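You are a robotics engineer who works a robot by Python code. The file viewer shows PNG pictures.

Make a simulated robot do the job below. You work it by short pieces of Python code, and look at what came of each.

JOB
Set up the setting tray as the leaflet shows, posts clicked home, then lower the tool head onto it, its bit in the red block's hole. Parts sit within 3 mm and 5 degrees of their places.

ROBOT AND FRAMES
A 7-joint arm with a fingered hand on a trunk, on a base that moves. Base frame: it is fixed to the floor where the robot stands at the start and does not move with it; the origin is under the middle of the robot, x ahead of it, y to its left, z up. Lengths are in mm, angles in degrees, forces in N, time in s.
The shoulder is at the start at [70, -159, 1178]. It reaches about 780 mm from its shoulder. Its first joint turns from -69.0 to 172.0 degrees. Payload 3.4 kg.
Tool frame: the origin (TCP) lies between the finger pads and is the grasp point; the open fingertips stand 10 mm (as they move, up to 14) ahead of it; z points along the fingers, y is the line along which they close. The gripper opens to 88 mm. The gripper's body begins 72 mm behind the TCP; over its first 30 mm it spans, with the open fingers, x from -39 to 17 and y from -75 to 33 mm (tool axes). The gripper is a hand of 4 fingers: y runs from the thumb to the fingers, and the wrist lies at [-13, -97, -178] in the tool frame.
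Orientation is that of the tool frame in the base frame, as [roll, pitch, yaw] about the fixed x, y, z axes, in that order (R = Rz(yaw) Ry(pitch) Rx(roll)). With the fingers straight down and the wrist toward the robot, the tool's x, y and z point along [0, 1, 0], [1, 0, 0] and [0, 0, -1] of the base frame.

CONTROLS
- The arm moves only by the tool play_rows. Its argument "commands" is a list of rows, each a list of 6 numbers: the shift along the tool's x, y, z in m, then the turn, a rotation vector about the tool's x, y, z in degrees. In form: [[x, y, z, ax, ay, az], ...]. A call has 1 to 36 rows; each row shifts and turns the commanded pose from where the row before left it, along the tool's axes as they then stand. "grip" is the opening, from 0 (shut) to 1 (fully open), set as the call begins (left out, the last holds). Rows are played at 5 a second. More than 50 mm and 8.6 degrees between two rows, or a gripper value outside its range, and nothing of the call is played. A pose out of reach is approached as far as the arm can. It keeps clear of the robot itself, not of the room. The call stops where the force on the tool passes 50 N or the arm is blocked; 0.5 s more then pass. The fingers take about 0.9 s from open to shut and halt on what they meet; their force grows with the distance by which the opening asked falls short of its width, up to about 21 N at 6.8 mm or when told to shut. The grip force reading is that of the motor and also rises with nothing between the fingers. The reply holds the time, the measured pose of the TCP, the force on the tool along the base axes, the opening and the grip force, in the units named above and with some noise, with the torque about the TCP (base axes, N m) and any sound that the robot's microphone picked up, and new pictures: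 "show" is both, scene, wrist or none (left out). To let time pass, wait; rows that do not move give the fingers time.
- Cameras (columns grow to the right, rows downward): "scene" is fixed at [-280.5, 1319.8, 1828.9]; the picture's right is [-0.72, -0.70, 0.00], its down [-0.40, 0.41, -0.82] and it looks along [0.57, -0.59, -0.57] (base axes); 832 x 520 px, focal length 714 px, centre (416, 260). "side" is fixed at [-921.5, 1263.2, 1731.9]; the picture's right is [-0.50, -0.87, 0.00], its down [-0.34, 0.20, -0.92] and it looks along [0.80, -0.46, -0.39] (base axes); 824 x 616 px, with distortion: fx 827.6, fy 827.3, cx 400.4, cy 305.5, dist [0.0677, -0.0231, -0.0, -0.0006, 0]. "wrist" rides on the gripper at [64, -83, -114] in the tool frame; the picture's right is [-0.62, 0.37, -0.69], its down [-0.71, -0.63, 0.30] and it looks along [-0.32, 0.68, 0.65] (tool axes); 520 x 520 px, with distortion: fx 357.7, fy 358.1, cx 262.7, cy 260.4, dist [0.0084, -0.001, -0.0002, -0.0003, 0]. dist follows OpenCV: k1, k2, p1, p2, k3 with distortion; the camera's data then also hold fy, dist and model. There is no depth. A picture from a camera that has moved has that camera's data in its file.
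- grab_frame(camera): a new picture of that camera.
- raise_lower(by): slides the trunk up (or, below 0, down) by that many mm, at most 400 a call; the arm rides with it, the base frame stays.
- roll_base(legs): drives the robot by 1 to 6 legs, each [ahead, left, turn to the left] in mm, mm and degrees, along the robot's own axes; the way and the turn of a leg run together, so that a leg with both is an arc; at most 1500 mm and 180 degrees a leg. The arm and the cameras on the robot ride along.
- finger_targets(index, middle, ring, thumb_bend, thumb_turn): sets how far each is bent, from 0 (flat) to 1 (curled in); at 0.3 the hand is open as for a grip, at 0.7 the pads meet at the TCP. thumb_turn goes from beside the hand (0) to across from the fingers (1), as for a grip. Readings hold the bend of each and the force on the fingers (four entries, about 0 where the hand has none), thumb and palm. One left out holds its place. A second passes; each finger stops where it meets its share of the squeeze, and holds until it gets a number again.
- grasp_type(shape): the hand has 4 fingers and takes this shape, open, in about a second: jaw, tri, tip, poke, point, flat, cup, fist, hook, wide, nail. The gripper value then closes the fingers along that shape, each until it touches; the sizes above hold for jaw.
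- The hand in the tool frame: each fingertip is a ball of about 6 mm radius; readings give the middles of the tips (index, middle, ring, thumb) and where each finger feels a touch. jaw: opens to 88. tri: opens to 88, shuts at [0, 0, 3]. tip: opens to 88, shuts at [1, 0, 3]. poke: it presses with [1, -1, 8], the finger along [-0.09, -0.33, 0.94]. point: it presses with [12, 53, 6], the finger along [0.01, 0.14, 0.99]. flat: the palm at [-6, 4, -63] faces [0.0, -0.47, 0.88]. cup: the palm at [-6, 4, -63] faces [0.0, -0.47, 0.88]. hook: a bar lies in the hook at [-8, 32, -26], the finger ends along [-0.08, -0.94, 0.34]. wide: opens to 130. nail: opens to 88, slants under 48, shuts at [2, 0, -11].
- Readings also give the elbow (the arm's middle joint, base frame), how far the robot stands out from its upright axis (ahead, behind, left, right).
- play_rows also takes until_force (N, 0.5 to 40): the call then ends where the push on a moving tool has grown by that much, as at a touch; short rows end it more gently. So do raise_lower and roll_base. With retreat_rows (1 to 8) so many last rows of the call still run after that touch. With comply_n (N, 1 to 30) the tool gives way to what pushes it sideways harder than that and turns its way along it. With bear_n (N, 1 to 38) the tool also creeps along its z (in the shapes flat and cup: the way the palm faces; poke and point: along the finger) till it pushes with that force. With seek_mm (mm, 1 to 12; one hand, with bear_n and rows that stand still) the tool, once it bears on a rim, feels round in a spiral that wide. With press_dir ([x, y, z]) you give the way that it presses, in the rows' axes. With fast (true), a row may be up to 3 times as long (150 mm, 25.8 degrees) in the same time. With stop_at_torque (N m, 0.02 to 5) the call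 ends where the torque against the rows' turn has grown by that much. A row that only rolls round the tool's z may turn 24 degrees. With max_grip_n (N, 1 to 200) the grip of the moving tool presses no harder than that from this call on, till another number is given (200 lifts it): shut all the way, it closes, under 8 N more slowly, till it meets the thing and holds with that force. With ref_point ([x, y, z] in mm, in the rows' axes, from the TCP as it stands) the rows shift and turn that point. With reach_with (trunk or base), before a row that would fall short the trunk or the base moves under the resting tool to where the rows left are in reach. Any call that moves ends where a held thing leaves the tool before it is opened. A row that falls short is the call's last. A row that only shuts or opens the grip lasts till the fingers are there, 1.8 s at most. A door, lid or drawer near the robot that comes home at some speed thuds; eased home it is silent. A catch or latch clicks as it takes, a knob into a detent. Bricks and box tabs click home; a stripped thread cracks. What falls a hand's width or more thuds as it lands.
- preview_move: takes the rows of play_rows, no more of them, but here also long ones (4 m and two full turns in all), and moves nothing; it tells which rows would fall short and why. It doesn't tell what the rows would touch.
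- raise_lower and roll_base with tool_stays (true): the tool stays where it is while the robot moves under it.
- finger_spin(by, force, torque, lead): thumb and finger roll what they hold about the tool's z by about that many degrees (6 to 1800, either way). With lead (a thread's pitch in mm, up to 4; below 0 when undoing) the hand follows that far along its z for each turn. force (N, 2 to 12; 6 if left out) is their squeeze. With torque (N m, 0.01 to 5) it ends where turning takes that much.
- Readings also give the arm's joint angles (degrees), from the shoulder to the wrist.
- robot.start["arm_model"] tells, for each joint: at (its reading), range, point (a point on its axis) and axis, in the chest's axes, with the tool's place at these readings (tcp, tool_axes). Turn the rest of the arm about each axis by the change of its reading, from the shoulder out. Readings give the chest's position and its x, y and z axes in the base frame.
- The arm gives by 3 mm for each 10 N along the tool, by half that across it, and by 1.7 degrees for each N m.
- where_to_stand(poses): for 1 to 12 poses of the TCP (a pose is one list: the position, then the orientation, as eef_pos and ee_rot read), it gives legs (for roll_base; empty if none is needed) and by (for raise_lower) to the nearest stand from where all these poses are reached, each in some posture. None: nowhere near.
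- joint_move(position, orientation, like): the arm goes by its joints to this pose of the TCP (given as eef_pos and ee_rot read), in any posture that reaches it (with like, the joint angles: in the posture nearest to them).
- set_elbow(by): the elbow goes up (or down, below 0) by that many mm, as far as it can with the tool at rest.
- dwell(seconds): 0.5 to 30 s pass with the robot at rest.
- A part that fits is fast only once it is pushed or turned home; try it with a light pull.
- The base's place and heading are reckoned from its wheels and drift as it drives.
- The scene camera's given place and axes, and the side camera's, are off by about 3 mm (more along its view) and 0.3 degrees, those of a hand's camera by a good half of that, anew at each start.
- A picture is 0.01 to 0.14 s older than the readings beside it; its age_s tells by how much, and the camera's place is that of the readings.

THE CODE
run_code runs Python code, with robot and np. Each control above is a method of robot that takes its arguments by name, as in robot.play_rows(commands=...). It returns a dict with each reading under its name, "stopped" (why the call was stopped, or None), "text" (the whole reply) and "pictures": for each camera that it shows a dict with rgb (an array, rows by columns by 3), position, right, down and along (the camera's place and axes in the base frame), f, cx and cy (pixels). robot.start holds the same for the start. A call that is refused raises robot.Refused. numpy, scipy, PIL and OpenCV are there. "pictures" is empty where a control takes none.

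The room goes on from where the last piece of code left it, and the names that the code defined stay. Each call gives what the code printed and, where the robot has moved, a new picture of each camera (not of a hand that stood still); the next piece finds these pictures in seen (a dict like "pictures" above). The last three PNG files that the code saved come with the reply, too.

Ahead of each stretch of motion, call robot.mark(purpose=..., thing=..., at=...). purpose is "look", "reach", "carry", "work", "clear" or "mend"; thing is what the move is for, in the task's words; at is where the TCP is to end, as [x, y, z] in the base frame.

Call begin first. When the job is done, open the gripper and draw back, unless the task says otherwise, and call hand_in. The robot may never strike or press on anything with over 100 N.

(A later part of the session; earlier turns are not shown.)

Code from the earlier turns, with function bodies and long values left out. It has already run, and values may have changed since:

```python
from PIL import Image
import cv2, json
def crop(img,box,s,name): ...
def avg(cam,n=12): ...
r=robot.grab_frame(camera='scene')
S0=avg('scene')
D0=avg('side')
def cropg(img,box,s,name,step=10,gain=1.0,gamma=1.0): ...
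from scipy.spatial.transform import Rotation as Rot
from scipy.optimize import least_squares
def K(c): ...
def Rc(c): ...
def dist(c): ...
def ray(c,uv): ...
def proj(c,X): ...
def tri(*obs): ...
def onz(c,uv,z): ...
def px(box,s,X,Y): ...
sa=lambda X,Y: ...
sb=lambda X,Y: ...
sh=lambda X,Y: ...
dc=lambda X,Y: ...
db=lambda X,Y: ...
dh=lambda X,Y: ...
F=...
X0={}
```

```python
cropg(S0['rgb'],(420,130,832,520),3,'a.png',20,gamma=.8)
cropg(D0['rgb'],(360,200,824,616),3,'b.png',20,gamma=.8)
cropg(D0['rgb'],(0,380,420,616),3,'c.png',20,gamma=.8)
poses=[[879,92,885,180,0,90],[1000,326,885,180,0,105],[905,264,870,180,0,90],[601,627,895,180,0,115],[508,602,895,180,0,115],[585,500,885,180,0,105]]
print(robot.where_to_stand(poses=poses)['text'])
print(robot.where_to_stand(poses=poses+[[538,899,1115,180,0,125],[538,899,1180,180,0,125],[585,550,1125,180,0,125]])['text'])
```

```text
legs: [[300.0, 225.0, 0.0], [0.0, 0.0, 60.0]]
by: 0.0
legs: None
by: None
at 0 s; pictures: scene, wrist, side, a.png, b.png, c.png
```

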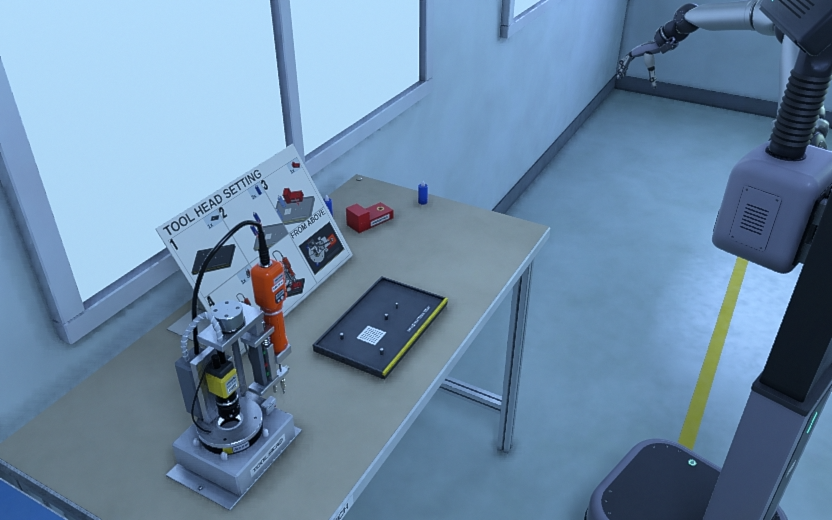

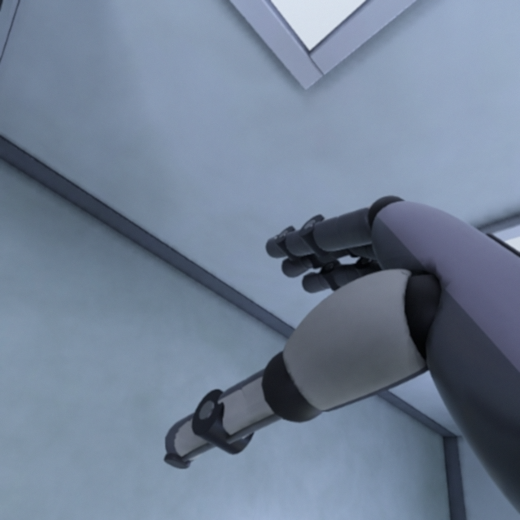

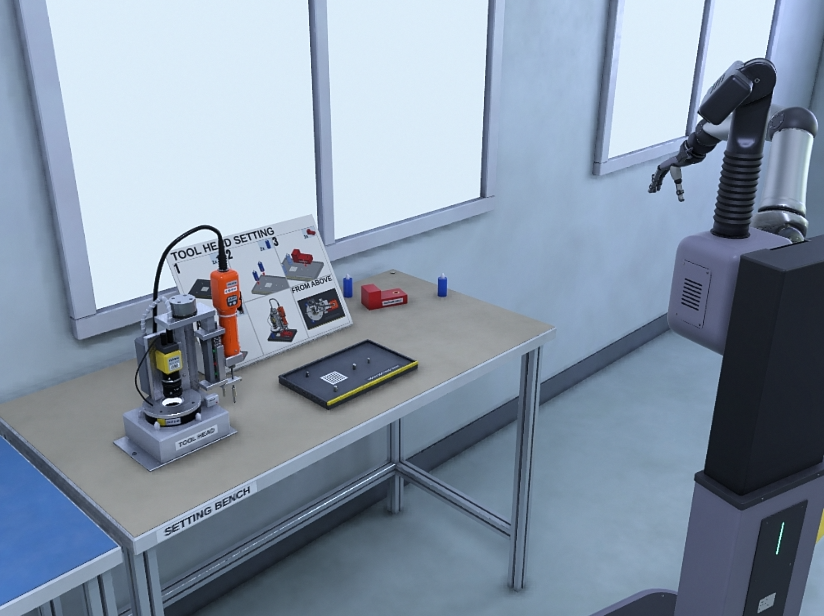

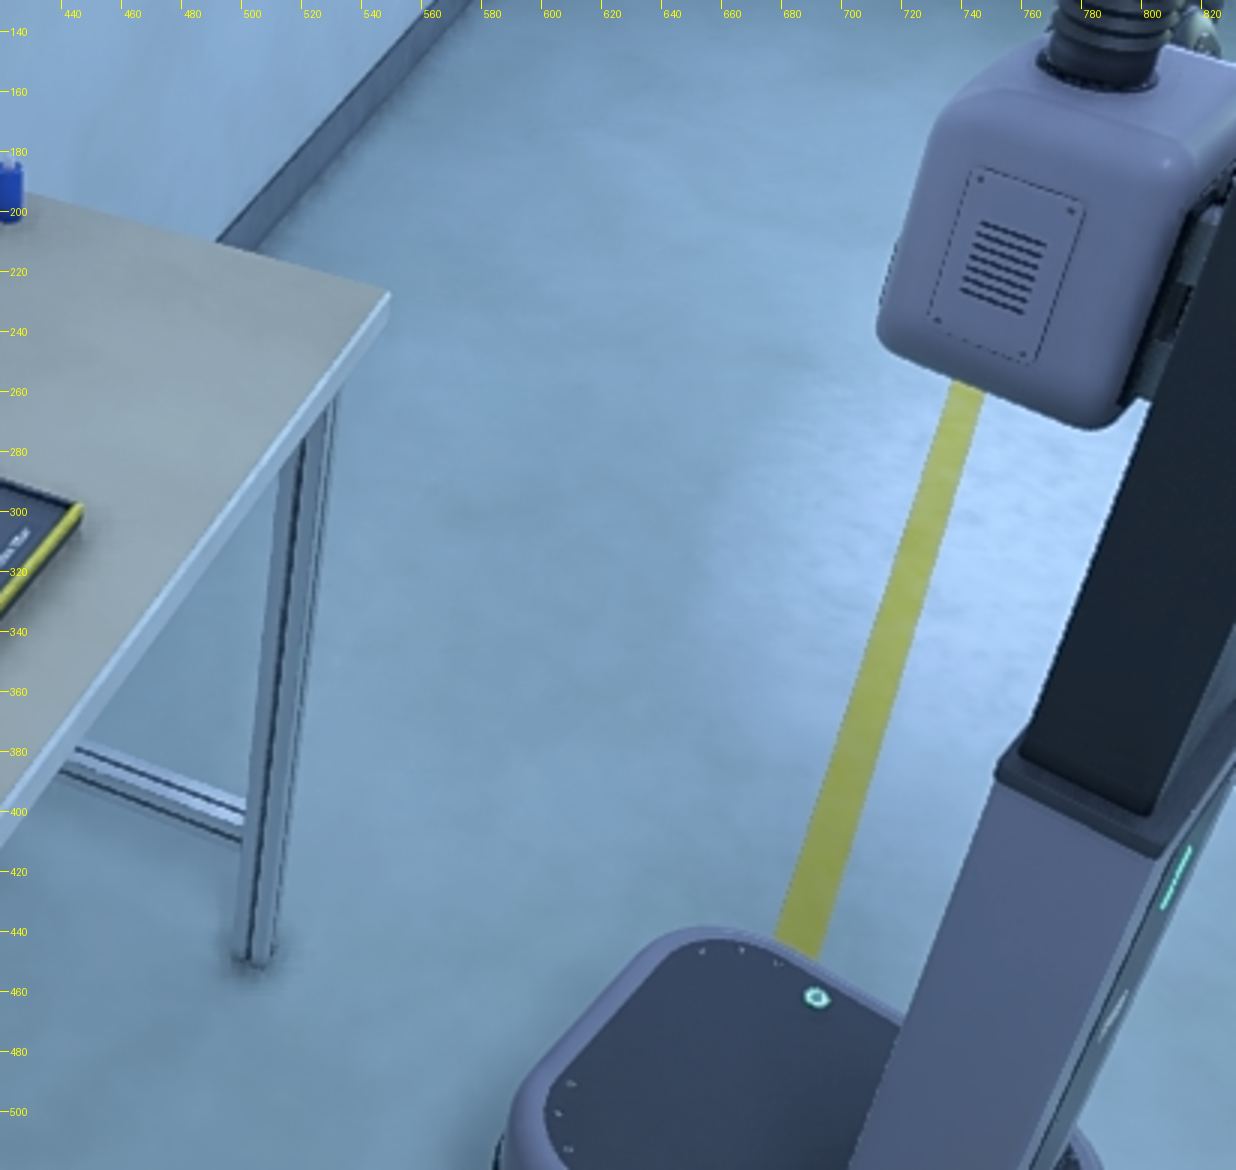

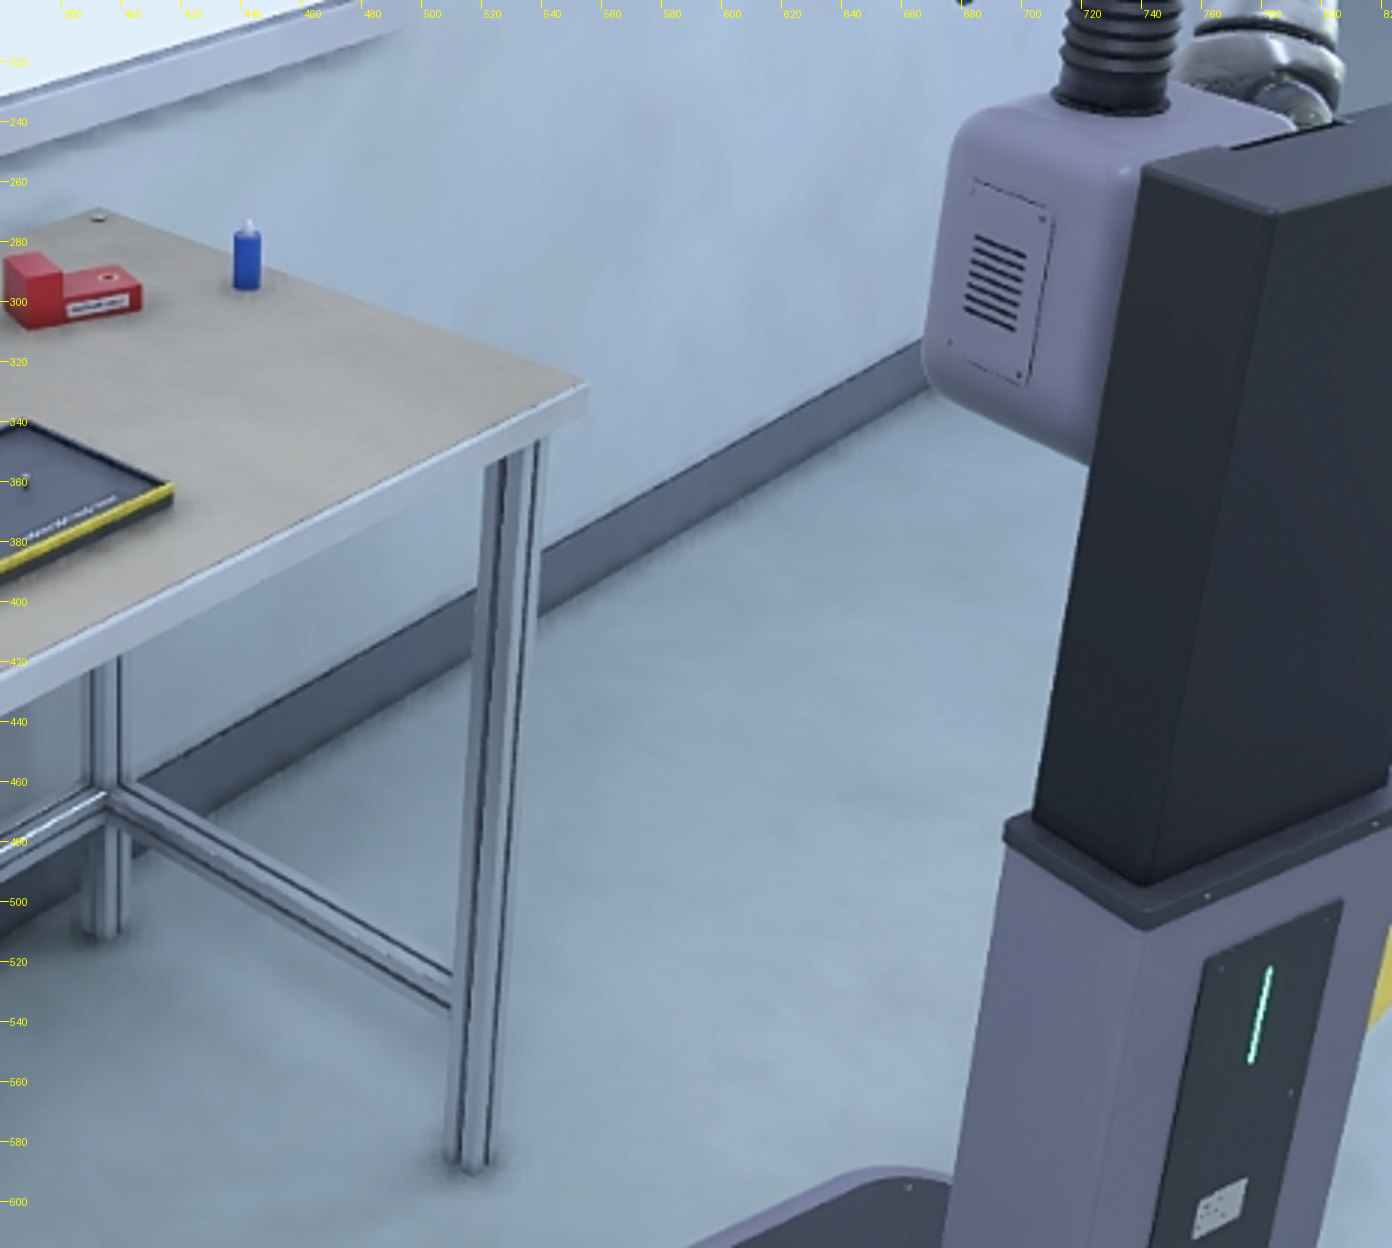

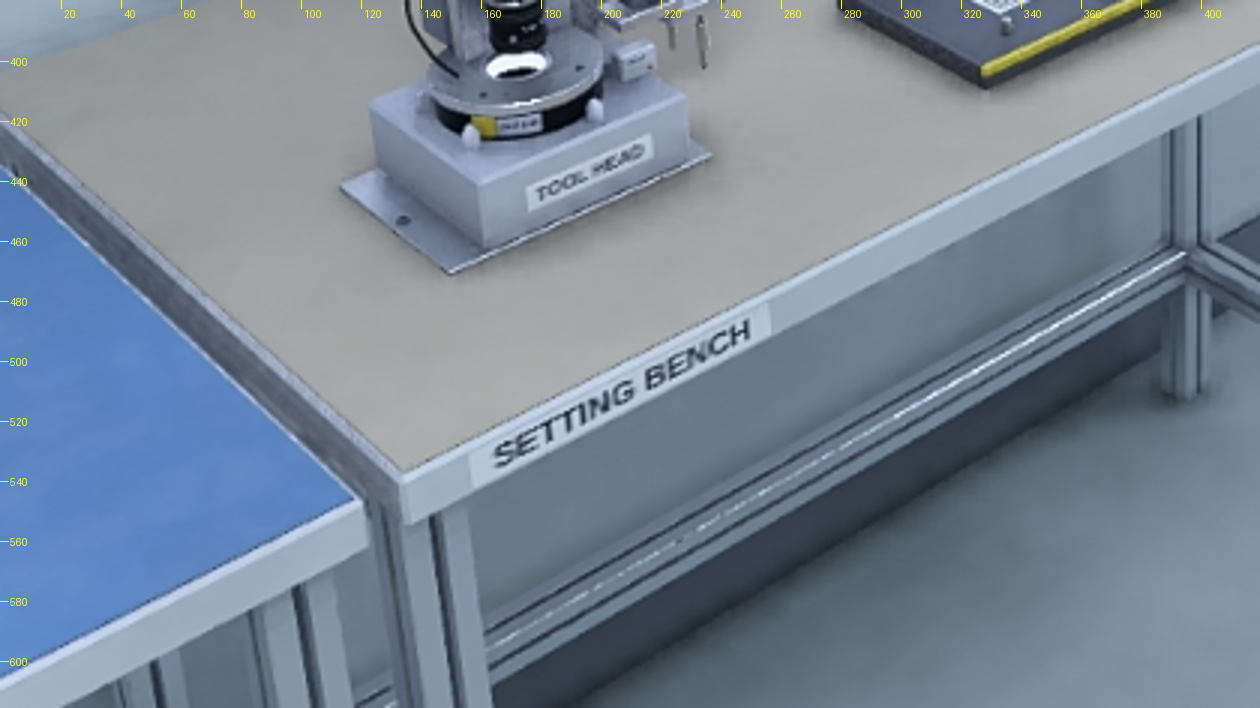

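```python
def Rt(r): return Rot.from_euler('xyz',r['ee_rot'],degrees=True).as_matrix()
def tips(r): return np.array(r['eef_pos'])+np.array(r['fingertips'])@Rt(r).T
from PIL import ImageDraw
def overlay(c,box,s,name,pts=(),lines=(),rad=3,step=10,gamma=1.0,gain=1.0):
    im=cropg(c['rgb'],box,s,None,step,gamma=gamma,gain=gain); d=ImageDraw.Draw(im)
    for X in pts:
        p=(proj(c,X)-box[:2]+.5)*s; d.ellipse([p[0]-rad,p[1]-rad,p[0]+rad,p[1]+rad],outline=(0,255,0))
    for L in lines:
        p=(proj(c,L)-box[:2]+.5)*s; d.line([tuple(q) for q in p],fill=(0,255,0))
    if name: im.save(name)
    return im
T=tips(robot.start)
print(T,proj(S0,T),proj(D0,T))
overlay(S0,(605,20,695,100),10,'a.png',T,gamma=.7)
overlay(D0,(635,135,725,215),10,'b.png',T,gamma=.7)
s3=lambda X,Y:px((420,130),3,X,Y); d3=lambda X,Y:px((360,200),3,X,Y); d4=lambda X,Y:px((0,380),3,X,Y)
print(tri((S0,s3(389,292)),(D0,d3(587,383))))
print('foot',tri((S0,s3(255,965)),(D0,d3(470,1172))))
print('baseDot',tri((S0,s3(741,950)),(D0,d3(908,1187))),tri((S0,s3(702,951)),(D0,d3(908,1187))),tri((S0,s3(778,963)),(D0,d3(908,1187))))
print('chest screws',[tri((S0,s3(*a)),(D0,d3(*b)))[0] for a,b in [((981,179),(973,191)),((1071,211),(1042,218)),((937,320),(950,342)),((1022,354),(1018,375))]])
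print('colcorner',tri((S0,s3(996,768)),(D0,d3(1003,822))),tri((S0,s3(1157,850)),(D0,d3(1143,915))))
print('NL',onz(D0,d4(402,476),852))
```

```text
[[ 602.8  -379.5  1148.31]
 [ 604.   -394.79 1147.38]
 [ 604.2  -408.3  1151.16]
 [ 503.9  -384.6  1150.2 ]] [[622.13  74.01]
 [624.69  72.76]
 [627.5   70.07]
 [657.2   82.38]] [[650.97 190.55]
 [654.84 190.  ]
 [658.7  187.9 ]
 [681.57 198.36]]
(array([561.97, -50.46, 840.11]), array([ 0.63, -1.1 , -0.74,  1.03]))
foot (array([595.31,  -5.81, -22.12]), array([ 0.7 , -1.02, -0.94,  0.98]))
baseDot (array([133.46, -77.55, 304.48]), array([-1.32,  2.23,  1.82, -2.29])) (array([ 179.95, -128.64,  234.94]), array([ 0.58, -0.9 , -0.79,  0.92])) (array([ 84.28, -17.79, 373.76]), array([-2.06,  3.58,  2.83, -3.65]))
chest screws [array([  80.28,   76.9 , 1191.24]), array([  25.27,   78.8 , 1191.74]), array([  81.  ,   77.18, 1088.65]), array([  26.78,   76.19, 1087.03])]
colcorner (array([-51.57, 126.83, 820.72]), array([ 1.18, -1.82, -1.41,  1.78])) (array([-154.28,  123.51,  816.66]), array([ 1.07, -1.64, -1.29,  1.63]))
NL [ 248.17 1087.95  852.  ]
at 0 s; pictures: a.png, b.png
```

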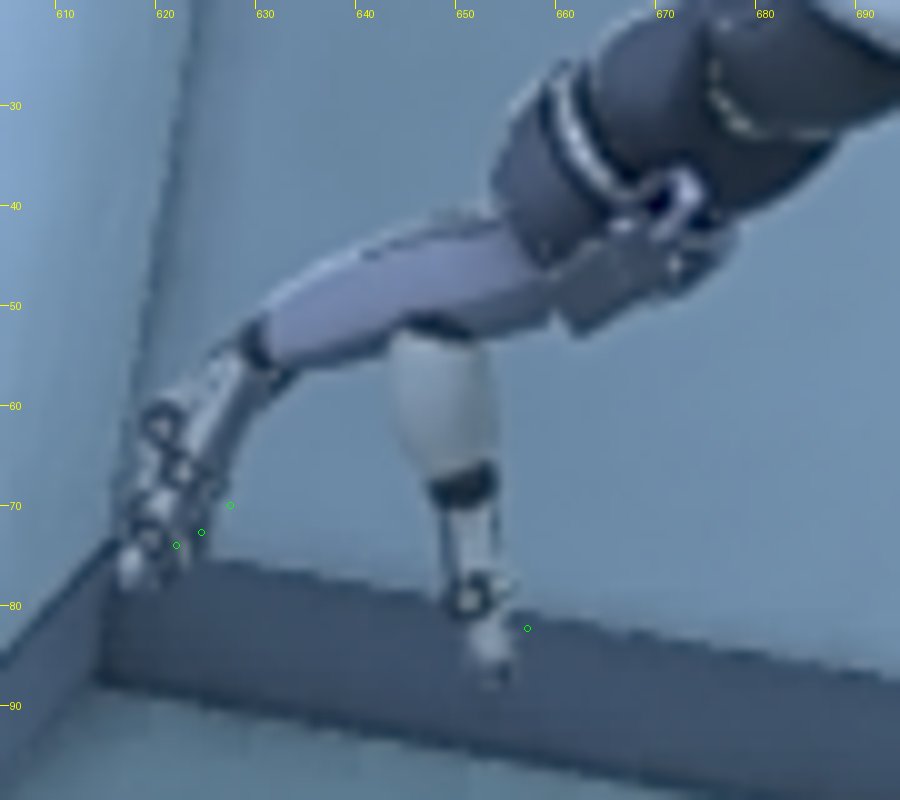

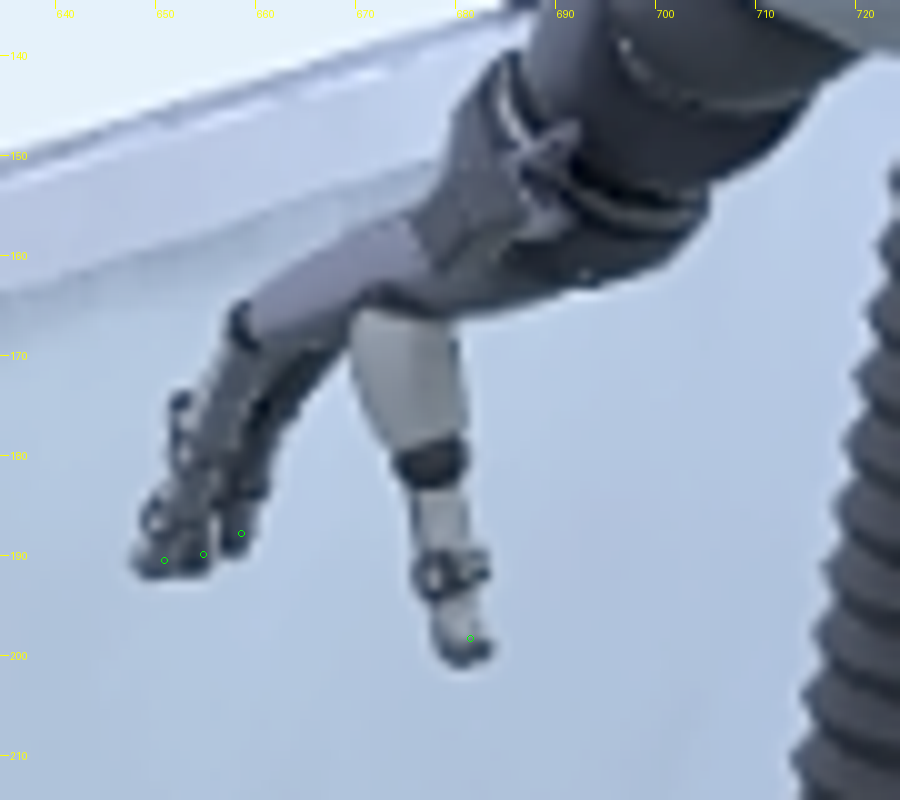

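```python
def adj(c,p):
    c=dict(c); R=Rc(c)@Rot.from_rotvec(np.radians(p[3:6])).as_matrix().T
    c['position']=np.array(c['position'])+p[:3]; c['right'],c['down'],c['along']=R; return c
F['tabNR']=(s3(389,292),d3(587,383)); F['foot']=(s3(255,965),d3(470,1170))
keys=[k for k in F if k not in('cabletop','standNL','leafTL','drvtop','plateFL')]
ctrl=[(T[0],px((605,20),10,132,572),px((635,135),10,157,562)),(T[3],px((605,20),10,491,660),px((635,135),10,461,642))]
level=[['tabFR','tabNR','bB4','bB1','bB3','trayNLb'],['fl1','fl2','fl3','fl4'],['pegFar','pegNear','pegB1'],['cal1','cal2','cal3','cal4'],['trayFL','trayFR'],['post1tip','post2tip'],['baseNL','baseFL','baseNR']]
def res(p,out=False):
    a=adj(S0,p[:6]); b=adj(D0,p[6:]); R=list(p/np.array([3,3,3,.3,.3,.3]*2)); X={}
    for k in keys:
        X[k],e=tri((a,np.array(F[k][0],float)),(b,np.array(F[k][1],float))); R+=list(e/.3)
    for P_,ua,ub in ctrl: R+=list((proj(a,P_)-ua)/.6)+list((proj(b,P_)-ub)/.6)
    for g in level:
        z=np.array([X[k][2] for k in g]); R+=list((z-z.mean())/2)
    R.append(X['foot'][2]/4)
    return (X,a,b) if out else np.array(R)
sol=least_squares(res,np.zeros(12),loss='soft_l1'); print(sol.x,sol.cost)
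X1,S1,D1=res(sol.x,True); pS=sol.x[:6]; pD=sol.x[6:]
e=X1['tabFR']-X1['tabNR']; print('bench ang',np.degrees(np.arctan2(e[1],e[0])),np.linalg.norm(e))
e=X1['trayFL']-X1['trayFR']; print('tray ang',np.degrees(np.arctan2(e[1],e[0]))-90,np.linalg.norm(e))
th=np.radians(15.2); U=np.array([np.cos(th),np.sin(th),0]); V=np.array([-np.sin(th),np.cos(th),0]); Z=np.array([0,0,1.])
B=np.array([U,V,Z])
for k in keys: print(k,X1[k],B@X1[k])
W0=avg('wrist',4)
overlay(W0,(130,180,400,490),3,'a.png',T,step=20)
```

```text
[-1.36  1.73  2.64 -0.25  0.08 -0.18  1.66 -2.07 -1.47 -0.09  0.04 -0.03] 16.80692395058164
bench ang 15.465427840934636 589.0806164292226
tray ang 14.584529205144165 266.30752050888645
pegFar [596.48 622.95 874.47] [738.94 444.77 874.47]
pegNear [503.33 599.03 875.89] [642.78 446.11 875.89]
pegB1 [572.22 519.01 878.49] [688.28 350.82 878.49]
pegB2 [585.54 475.25 876.21] [689.66 305.1  876.21]
cal1 [584.39 561.5  867.32] [711.17 388.64 867.32]
cal2 [538.57 551.07 868.84] [664.21 390.59 868.84]
cal3 [529.23 592.56 865.83] [666.08 433.07 865.83]
cal4 [573.32 603.38 866.05] [711.47 431.96 866.05]
trayFL [615.91 683.95 871.14] [773.69 498.54 871.14]
trayFR [682.96 426.24 874.03] [770.83 232.27 874.03]
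trayNLb [453.03 640.4  856.52] [605.08 499.21 856.52]
trayNR [522.16 380.69 872.53] [603.71 230.46 872.53]
post1tip [869.55  92.34 920.02] [ 863.34 -138.88  920.02]
post2tip [994.03 322.81 920.45] [1043.89   50.9   920.45]
post1top [869.77  93.08 904.77] [ 863.75 -138.22  904.77]
post2top [991.98 324.   906.53] [1042.23   52.58  906.53]
hole [896.37 225.99 879.07] [924.26 -16.93 879.07]
bT1 [925.54 317.99 906.58] [976.53  64.2  906.58]
bT2 [925.25 281.64 906.15] [966.73  29.2  906.15]
bT3 [872.48 285.55 904.96] [916.82  46.81 904.96]
bT4 [875.72 320.09 904.91] [929.01  79.29 904.91]
bB4 [880.75 316.81 850.68] [933.01  74.8  850.68]
bB1 [928.4  315.82 853.91] [978.73  61.36 853.91]
bL2 [920.59 202.87 879.66] [941.58 -45.6  879.66]
bL3 [865.91 207.43 879.46] [890.   -26.86 879.46]
bB3 [867.36 206.82 852.53] [891.25 -27.83 852.53]
tabFR [1119.2   109.71  854.09] [1108.81 -187.57  854.09]
tabNR [551.47 -47.36 848.89] [ 519.76 -190.3   848.89]
fl1 [ 551.59  884.45 1127.86] [ 764.19  708.89 1127.86]
fl2 [ 527.08  880.77 1128.87] [ 739.57  711.76 1128.87]
fl3 [ 524.33  903.51 1128.09] [ 742.87  734.43 1128.09]
fl4 [ 550.05  907.18 1126.79] [ 768.66  731.23 1126.79]
bit [545.59 808.28 875.14] [738.43 636.95 875.14]
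pin [538.26 830.23 899.72] [737.11 660.06 899.72]
plateNL [ 497.49  933.88 1099.45] [ 724.94  770.78 1099.45]
plateNR [ 526.48  836.82 1095.54] [ 727.47  669.51 1095.54]
standFL [ 558.44 1024.93  905.5 ] [807.63 842.66 905.5 ]
standNR [468.12 846.06 904.65] [673.57 693.73 904.65]
baseNL [ 419.87 1014.15  854.66] [671.08 868.59 854.66]
baseFL [ 555.24 1049.9   852.43] [811.09 867.6  852.43]
baseNR [467.14 831.38 856.32] [668.78 679.81 856.32]
rh1 [480.47 969.52 934.75] [717.86 809.63 934.75]
rh2 [482.4  908.36 935.81] [703.68 750.11 935.81]
loc1 [467.6  982.07 923.78] [708.73 825.12 923.78]
loc2 [460.23 906.15 923.69] [681.72 753.78 923.69]
leafTR [ 949.12  441.44 1117.85] [1031.66  177.15 1117.85]
leafBR [808.3  402.54 859.14] [885.56 176.53 859.14]
foot [579.56  -0.63  -0.55] [ 559.12 -152.56   -0.55]
at 0 s; pictures: a.png
```

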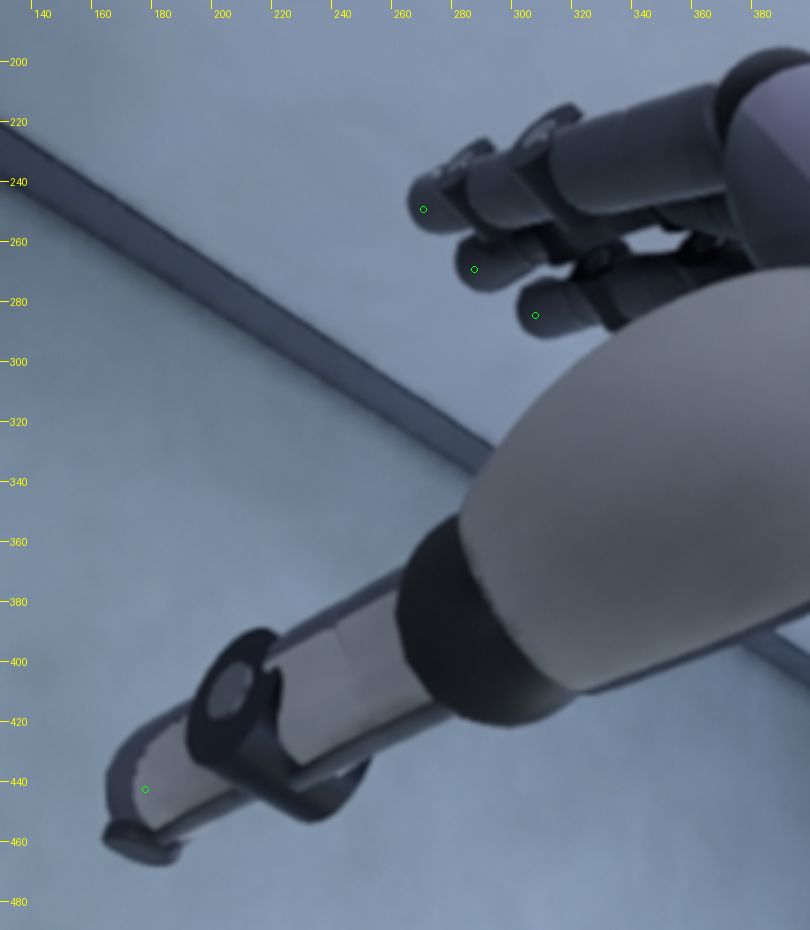

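```python
AM=robot.start['arm_model']; q0=np.array(AM['at']); PT=np.array(AM['point']); AX=np.array(AM['axis']); AX/=np.linalg.norm(AX,axis=1)[:,None]; RG=np.array(AM['range'])
TA=np.array(AM['tool_axes']).T
def fk(q):
    R=np.eye(3); t=np.zeros(3); pts=[]
    for i in range(7):
        pts.append(R@PT[i]+t)
        Ri=Rot.from_rotvec(AX[i]*np.radians(q[i]-q0[i])).as_matrix()
        t=R@(PT[i]-Ri@PT[i])+t; R=R@Ri
    return R@np.array(AM['tcp'])+t,R@TA,np.array(pts)
def Rz(a): return Rot.from_euler('z',a,degrees=True).as_matrix()
def Rdown(az): return Rot.from_euler('xyz',[180,0,90+az],degrees=True).as_matrix()   # az: direction of tool y
def ik(p,R,stand,qs,zc=1177.5,w=0.05):
    Rb=Rz(stand[2]); pl=Rb.T@(np.array(p)-[stand[0],stand[1],zc]); Rl=Rb.T@R
    def f(q):
        a,b,_=fk(q); m=np.minimum(q-RG[:,0],RG[:,1]-q)
        return np.r_[a-pl,Rot.from_matrix(b@Rl.T).as_rotvec()*300,w*(q-qs)*.2,w*3*np.maximum(0,20-m)]
    s=least_squares(f,np.clip(qs,RG[:,0]+1,RG[:,1]-1),bounds=(RG[:,0],RG[:,1]))
    return s.x,np.linalg.norm(s.fun[:6]),fk(s.x)[2]@Rb.T+[stand[0],stand[1],zc]
def uv(u,v,z=0): return u*U+v*V+z*Z
def test(stand,poses,zc=1177.5):
    q=q0.copy()
    for n,p,R in poses:
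        q,e,pts=ik(p,R,stand,q,zc); print('  %-8s err %5.1f'%(n,e),q.round(),'elbow uvz',(B@pts[3]).round())
for u0,v0,h in [(350,300,15),(370,330,30),(370,350,45),(370,400,15)]:
    st=list(uv(u0,v0)[:2])+[h]; print(u0,v0,h,np.round(st))
    test(st,[('post1',[870,93,890],Rdown(0)),('far',[596,623,895],Rdown(60)),('post2',[992,324,890],Rdown(25)),('near',[503,599,895],Rdown(70)),('block',[897,260,868],Rdown(-7)),('blk2',[579,497,878],Rdown(15)),('headset',[600,540,1125],Rdown(50)),('flange',[538,894,1115],Rdown(50))])
```

```text
350 300 15 [259. 381.  15.]
  post1    err   0.0 [132.  45. -10.  87. -10.  -0. -22.] elbow uvz [ 583.  -59. 1286.]
  far      err   0.0 [120.  -4.  44. 114.  40.  30. -70.] elbow uvz [ 670.  180. 1299.]
  post2    err   0.0 [100.  14.   1.  42.  26. -26. -44.] elbow uvz [ 691.   77. 1199.]
  near     err   0.0 [118.  -3.  50. 129.  32.  41. -68.] elbow uvz [ 673.  181. 1293.]
  block    err   0.0 [115.  37.  21.  88.  61.  28. -82.] elbow uvz [ 638.  -17. 1252.]
  blk2     err   0.1 [111.   8.  47. 135.  45.  73. -39.] elbow uvz [ 688.  126. 1259.]
  headset  err   0.0 [ 125.   35.   84.  128.   89.   65. -116.] elbow uvz [ 622.    6. 1316.]
  flange   err  73.5 [ 112.  -23.   90.   67.   79.   63. -118.] elbow uvz [ 648.  278. 1270.]
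370 330 30 [271. 415.  30.]
  post1    err   0.0 [ 151.   54.  -45.   90.   83.  -13. -117.] elbow uvz [ 625.  -11. 1298.]
  far      err   6.8 [ 142.  -23.   16.  132.  164.  -33. -164.] elbow uvz [ 620.  355. 1361.]
  post2    err   0.0 [104.  14. -42.  65.  96. -41. -87.] elbow uvz [ 754.  180. 1223.]
  near     err   2.7 [121.  10.  39. 144.  22.  51. -55.] elbow uvz [ 728.  231. 1301.]
  block    err   0.0 [135.  46. -14.  99.  35.  18. -51.] elbow uvz [ 679.   37. 1292.]
  blk2     err  23.6 [125.  -3.  26. 144.  42.  61.  -8.] elbow uvz [ 704.  286. 1317.]
  headset  err   0.1 [ 150.   58.   63.  143.   95.   64. -115.] elbow uvz [ 628.    6. 1320.]
  flange   err   0.1 [ 112.  -17.   88.   64.   79.   74. -115.] elbow uvz [ 683.  363. 1273.]
370 350 45 [265. 435.  45.]
  post1    err   0.0 [144.  57. -72.  83. -86.  37.  69.] elbow uvz [ 704.   72. 1276.]
  far      err   0.1 [138.  -3.   4. 144.  -9.  43.  -1.] elbow uvz [ 679.  368. 1366.]
  post2    err   0.0 [105.  32. -52.  68. -78.  48.  86.] elbow uvz [ 784.  213. 1220.]
  near     err  51.7 [130.  -3.  17. 144.   3.  46. -17.] elbow uvz [ 695.  385. 1337.]
  block    err   0.0 [150.  52. -45. 100.  -7.  14.  -7.] elbow uvz [ 707.   93. 1303.]
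  blk2     err  65.9 [119.  -3.   9. 144.  35.  59.   9.] elbow uvz [ 721.  394. 1289.]
  headset  err  31.2 [ 151.   82.   68.  144.   98.   87. -123.] elbow uvz [ 679.   31. 1229.]
  flange   err   0.0 [ 123.    6.   72.   86.   88.   69. -103.] elbow uvz [ 717.  366. 1325.]
370 400 15 [252. 483.  15.]
  post1    err   0.0 [128.  61.  -2.  68. -14. -15. -35.] elbow uvz [ 563.   -2. 1239.]
  far      err   0.0 [130.   2.  29. 131.   7.  29. -40.] elbow uvz [ 668.  247. 1340.]
  post2    err   0.0 [ 94.  29.  20.  32.   5. -34. -46.] elbow uvz [ 689.  115. 1170.]
  near     err   7.8 [125.   6.  35. 144.  10.  41. -55.] elbow uvz [ 682.  227. 1318.]
  block    err   0.0 [119.  29.  -7.  83.  30.   4. -40.] elbow uvz [ 664.  103. 1273.]
  blk2     err  21.3 [127.  -3.  21. 144.  27.  55. -12.] elbow uvz [ 676.  268. 1326.]
  headset  err   0.1 [ 148.   56.   62.  140.  100.   55. -131.] elbow uvz [ 542.   25. 1323.]
  flange   err   0.1 [ 117.  -20.   89.   74.   85.   69. -116.] elbow uvz [ 666.  363. 1293.]
at 0 s; pictures: none, as the robot has not moved
```

```python
for u0,v0,h in [(325,290,15),(310,250,15),(310,270,20),(300,280,10)]:
    st=list(uv(u0,v0)[:2])+[h]; print(u0,v0,h,np.round(st))
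    test(st,[('post1',[870,93,890],Rdown(10)),('mid',[720,350,960],Rdown(25)),('far',[596,623,895],Rdown(45)),('post2',[992,324,890],Rdown(20)),('post2up',[992,324,980],Rdown(20)),('near',[503,599,895],Rdown(55)),('nearup',[503,599,970],Rdown(55)),('block',[897,260,868],Rdown(-7)),('blk2',[579,497,878],Rdown(15)),('blk2up',[579,497,950],Rdown(15))])
```

```text
325 290 15 [238. 365.  15.]
  post1    err   0.0 [126.  50.   0.  80. -15.  -8. -31.] elbow uvz [ 555.  -81. 1263.]
  mid      err   0.0 [148.  12.   3. 128.   6.  16. -24.] elbow uvz [ 561.   74. 1396.]
  far      err   0.0 [114.  -4.  50. 108.  52.  43. -73.] elbow uvz [ 655.  172. 1274.]
  post2    err  12.2 [  81.   28.   81.   37.   90.   39. -172.] elbow uvz [ 650.   24. 1135.]
  post2up  err   6.9 [  90.   31.   83.   41.   90.   49. -172.] elbow uvz [ 648.   13. 1176.]
  near     err   0.0 [  71.   14.   82.  124.   32.   79. -105.] elbow uvz [ 655.   92. 1083.]
  nearup   err   0.0 [  77.   13.   92.  128.   44.   86. -107.] elbow uvz [ 666.   96. 1119.]
  block    err   0.0 [  70.   52.   95.   80.   46.   57. -115.] elbow uvz [ 577.  -71. 1115.]
  blk2     err   0.0 [ 71.  27.  79. 129.  29.  95. -76.] elbow uvz [ 639.   28. 1090.]
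  blk2up   err   0.1 [ 89.  27.  80. 134.  47.  95. -71.] elbow uvz [ 656.   32. 1168.]
310 250 15 [234. 323.  15.]
  post1    err   0.0 [125.  43.  -0.  83. -13.  -4. -26.] elbow uvz [ 563.  -97. 1275.]
  mid      err   0.0 [146.   4.   7. 124.   9.  14. -17.] elbow uvz [ 557.   79. 1395.]
  far      err   0.0 [103.  -4.  59.  98.  55.  49. -87.] elbow uvz [ 652.  136. 1228.]
  post2    err  13.1 [  81.   20.   82.   30.   90.   39. -172.] elbow uvz [ 647.   21. 1131.]
  post2up  err   6.6 [  90.   23.   84.   33.   90.   49. -172.] elbow uvz [ 648.   10. 1173.]
  near     err   0.0 [  73.    6.   82.  114.   35.   76. -106.] elbow uvz [ 647.   90. 1092.]
  nearup   err   0.0 [  80.    6.   91.  118.   46.   83. -108.] elbow uvz [ 656.   92. 1128.]
  block    err   0.0 [  72.   46.   93.   78.   45.   59. -112.] elbow uvz [ 584.  -88. 1113.]
  blk2     err   0.0 [ 72.  19.  80. 121.  31.  95. -76.] elbow uvz [ 637.   27. 1088.]
  blk2up   err   0.0 [ 88.  18.  81. 126.  48.  95. -72.] elbow uvz [ 653.   31. 1165.]
310 270 20 [228. 342.  20.]
  post1    err   0.0 [131.  52.  -5.  82. -15.  -6. -29.] elbow uvz [ 559.  -88. 1269.]
  mid      err   0.0 [149.  12.   0. 128.   7.  16. -21.] elbow uvz [ 563.   75. 1397.]
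  far      err   0.0 [116.  -4.  46. 105.  54.  40. -71.] elbow uvz [ 647.  179. 1281.]
  post2    err   0.0 [ 91.  13.  -6.  23.  23. -33. -26.] elbow uvz [ 669.   79. 1152.]
  post2up  err   0.0 [107.  12.  -9.  36.  22. -35. -26.] elbow uvz [ 666.   82. 1229.]
  near     err   0.0 [116.  -4.  51. 121.  44.  48. -64.] elbow uvz [ 646.  181. 1283.]
  nearup   err   0.0 [128.   2.  59. 125.  60.  46. -74.] elbow uvz [ 622.  154. 1337.]
  block    err   0.0 [109.  41.  30.  81.  65.  34. -91.] elbow uvz [ 622.  -36. 1228.]
  blk2     err   0.0 [107.  13.  50. 127.  47.  73. -47.] elbow uvz [ 666.  100. 1241.]
  blk2up   err   0.0 [117.  18.  58. 132.  59.  74. -54.] elbow uvz [ 648.   75. 1288.]
300 280 10 [216. 349.  10.]
  post1    err   0.0 [116.  40.   9.  71. -10. -11. -30.] elbow uvz [ 546.  -76. 1251.]
  mid      err   0.0 [143.   5.   9. 119.   8.  11. -22.] elbow uvz [ 541.   80. 1386.]
  far      err   0.0 [103.  -4.  59.  97.  55.  47. -91.] elbow uvz [ 631.  137. 1226.]
  post2    err  36.8 [  81.   16.   80.   29.   90.   37. -172.] elbow uvz [ 622.   41. 1131.]
  post2up  err  30.1 [  90.   18.   83.   32.   90.   47. -172.] elbow uvz [ 623.   32. 1173.]
  near     err   0.0 [  74.    7.   82.  115.   36.   73. -110.] elbow uvz [ 621.   85. 1094.]
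  nearup   err   0.0 [  80.    7.   91.  119.   47.   79. -112.] elbow uvz [ 630.   86. 1131.]
  block    err   0.0 [  73.   38.   93.   67.   48.   55. -120.] elbow uvz [ 569.  -53. 1111.]
  blk2     err   0.0 [ 66.  21.  85. 121.  27.  94. -85.] elbow uvz [ 595.   22. 1067.]
  blk2up   err   0.0 [ 82.  20.  86. 125.  44.  95. -81.] elbow uvz [ 617.   23. 1140.]
at 0 s; pictures: none, as the robot has not moved
```

```python
LOG=[]
def show(r,keys=('t','eef_pos','ee_rot','contact_force','ft_torque','width','grasp_force','finger forces','joint angles')):
    global last
    last=r; LOG.append({k:v for k,v in r.items() if k!='pictures'})
    print('stopped:',r['stopped'],'|',' '.join('%s=%s'%(k,r.get(k)) for k in keys))
    for l in r['text'].split('\n'):
        if not any(l.startswith(k) for k in list(robot.start.keys())): print('   >',l)
    return r
def arc(r,x,y,h):
    x0,y0,h0=r['robot x, y, heading']; dh_=h-h0; t=np.radians(dh_)
    d=Rz(-h0-dh_/2)@np.array([x-x0,y-y0,0]); k=1 if abs(t)<1e-6 else (t/2)/np.sin(t/2)
    return [float(d[0]*k),float(d[1]*k),float(dh_)]
st=uv(345,270); leg=arc(robot.start,st[0],st[1],15); print(st,leg)
robot.mark(purpose='reach',thing='first blue post',at=[870,93,890])
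r=show(robot.roll_base(legs=[leg])); print(r['text'])
```

```text
[262.14 351.01   0.  ] [304.95573306394374, 313.85086713797705, 14.9]
stopped: None | t=2.8 eef_pos=[893.7, 132.1, 1150.6] ee_rot=[180.0, -0.2, 105.3] contact_force=[-0.4, -1.0, 0.7] ft_torque=[0.05, 0.04, -0.02] width=87.6 grasp_force=0.0 finger forces=[0.0, 0.0, 0.0, 0.0, 0.0, 0.0] joint angles=[158.7, 31.7, -10.1, 78.8, -11.4, -38.5, -23.5]
t: 2.8
eef_pos: [893.7, 132.1, 1150.6]
ee_rot: [180.0, -0.2, 105.3]
contact_force: [-0.4, -1.0, 0.7]
ft_torque: [0.05, 0.04, -0.02]
width: 87.6
grasp_force: 0.0
shape: jaw
bend: [0.3, 0.3, 0.3, 0.3, 0.97]
finger forces: [0.0, 0.0, 0.0, 0.0, 0.0, 0.0]
fingertips: [[5.8, 49.1, 2.4], [-9.5, 50.3, 3.3], [-23.0, 50.5, -0.5], [0.7, -49.8, 0.5]]
joint angles: [158.7, 31.7, -10.1, 78.8, -11.4, -38.5, -23.5]
elbow: [515.9, 106.6, 1384.3]
trunk travel left (down, up): [-800.0, 40.0]
robot x, y, heading: [261.4, 358.4, 15.1]
stands out: [616.0, 250.0, 258.0, 448.0]
chest position: [258.2, 354.1, 1177.1]
chest axes: [[0.9639, 0.2663, 0.0008], [-0.2663, 0.9639, 0.0026], [-0.0001, -0.0027, 1.0]]
at 3 s; pictures: scene, wrist, side
```

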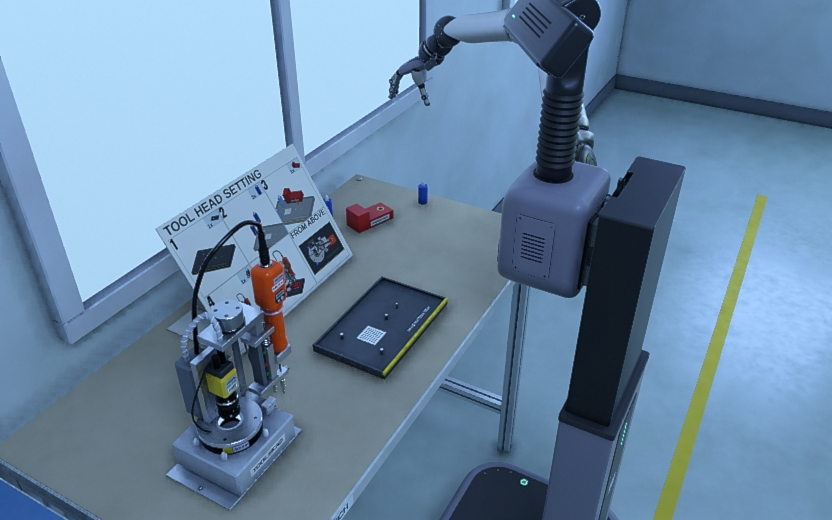

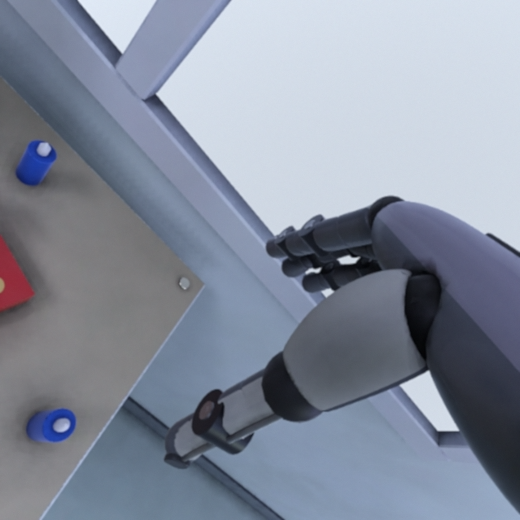

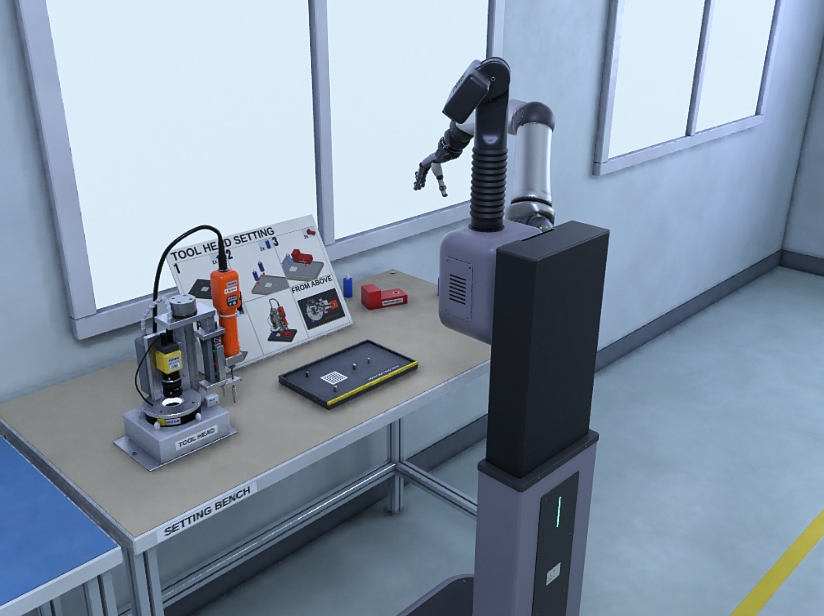

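```python
W1=avg('wrist',6); Sa=adj(avg('scene',6),pS); Da=adj(avg('side',6),pD); r1=last
T=tips(last)
pts=[X1[k] for k in('post1tip','post1top','post2tip','post2top','bL2','tabFR')]
a=overlay(W1,(0,125,100,325),5,None,pts); b=overlay(W1,(0,370,100,470),10,None,pts)
im=Image.new('RGB',(1500,1000)); im.paste(a,(0,0)); im.paste(b,(500,0)); im.save('a.png')
overlay(Sa,(375,45,455,115),10,'b.png',T,gamma=.7)
overlay(Da,(400,140,480,210),10,'c.png',T,gamma=.7)
print(W1['position'],proj(W1,pts))
```

```text
[ 795.8  171.1 1266.1] [[ 64.26 436.07]
 [ 58.   434.93]
 [ 48.16 152.08]
 [ 41.36 158.37]
 [ 33.9  301.4 ]
 [203.78 290.47]]
at 3 s; pictures: a.png, b.png, c.png
```

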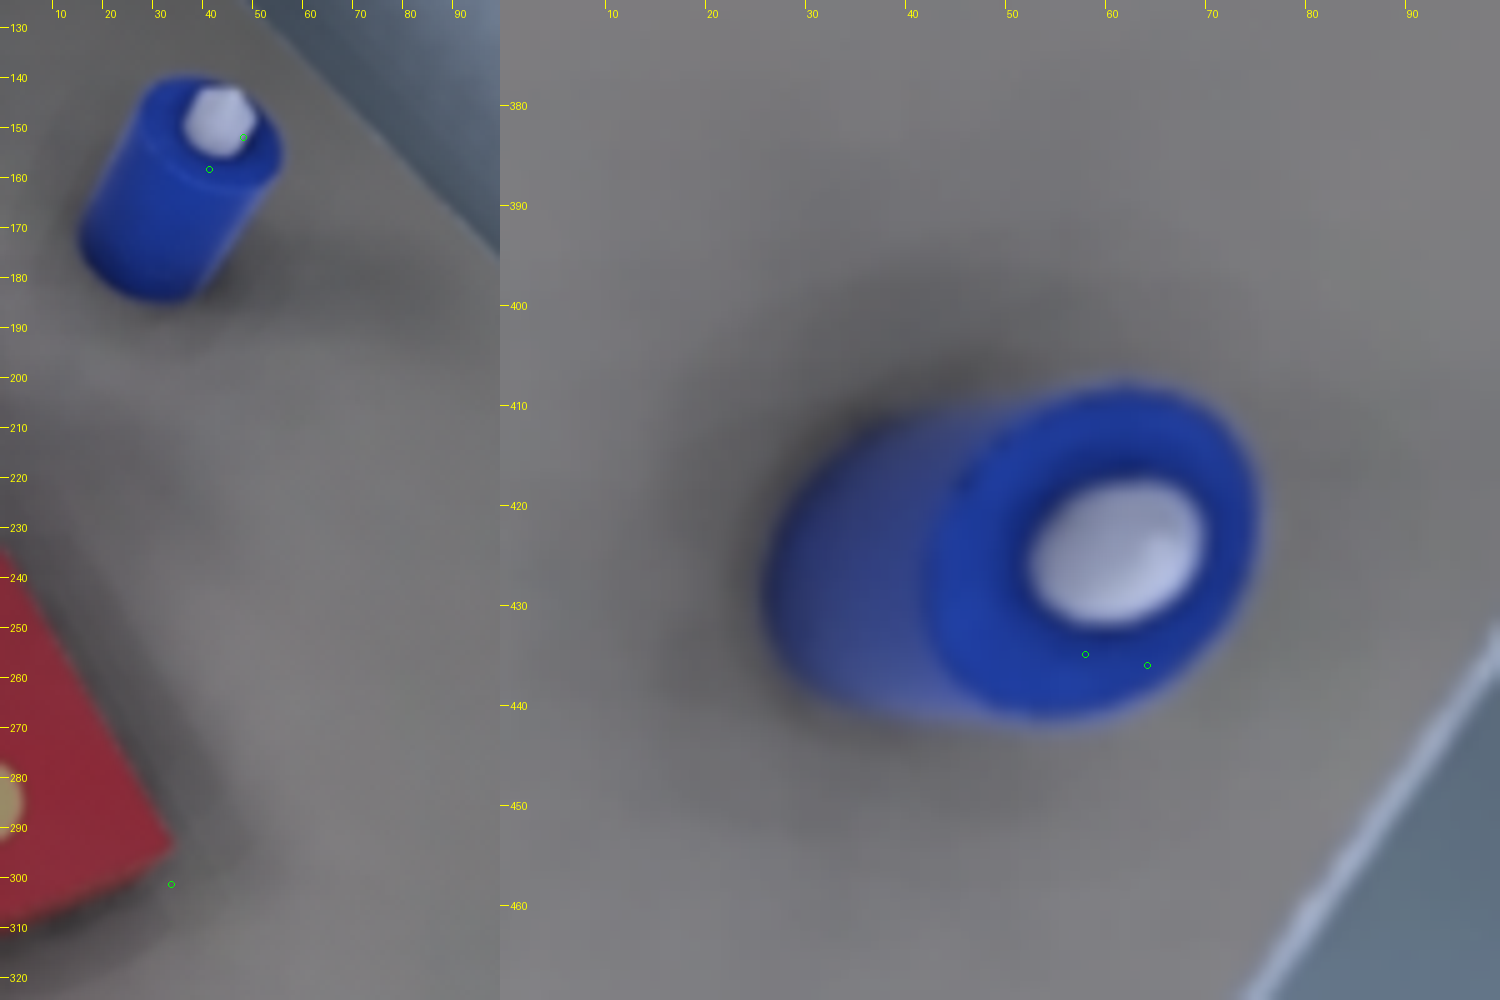

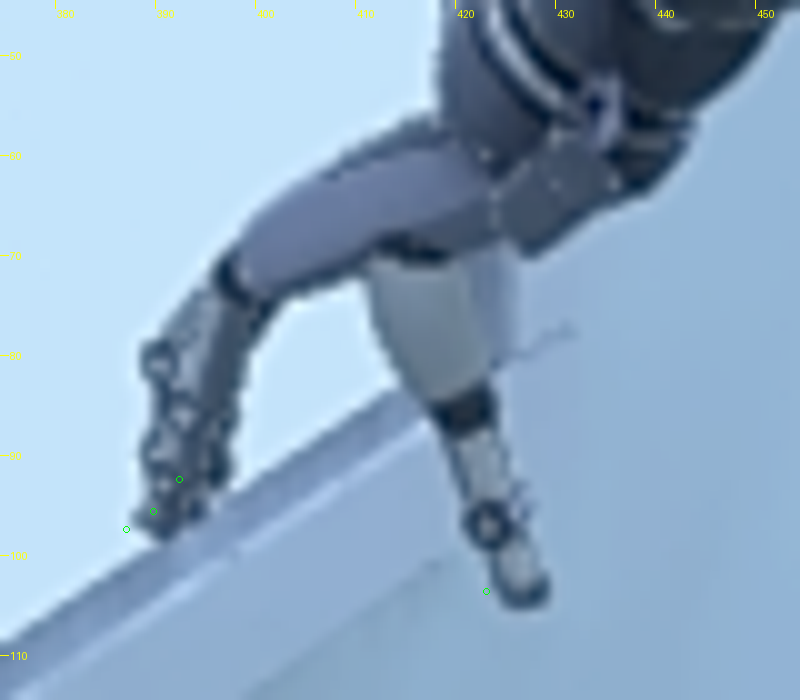

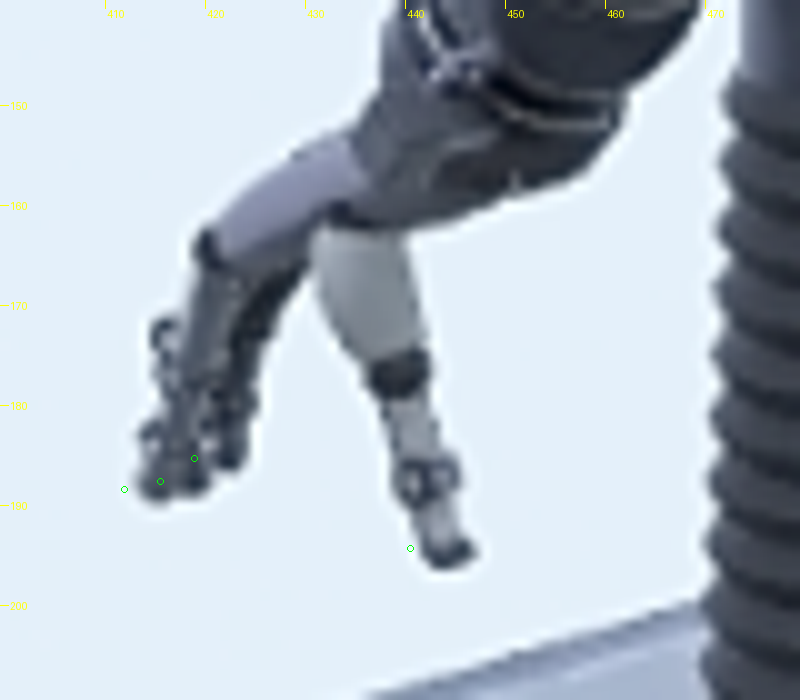

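```python
from skimage import measure
```

```text
Traceback (most recent call last):
  File "code12", line 2, in <module>
    from skimage import measure
ModuleNotFoundError: No module named 'skimage'
at 3 s; pictures: none, as the robot has not moved
```

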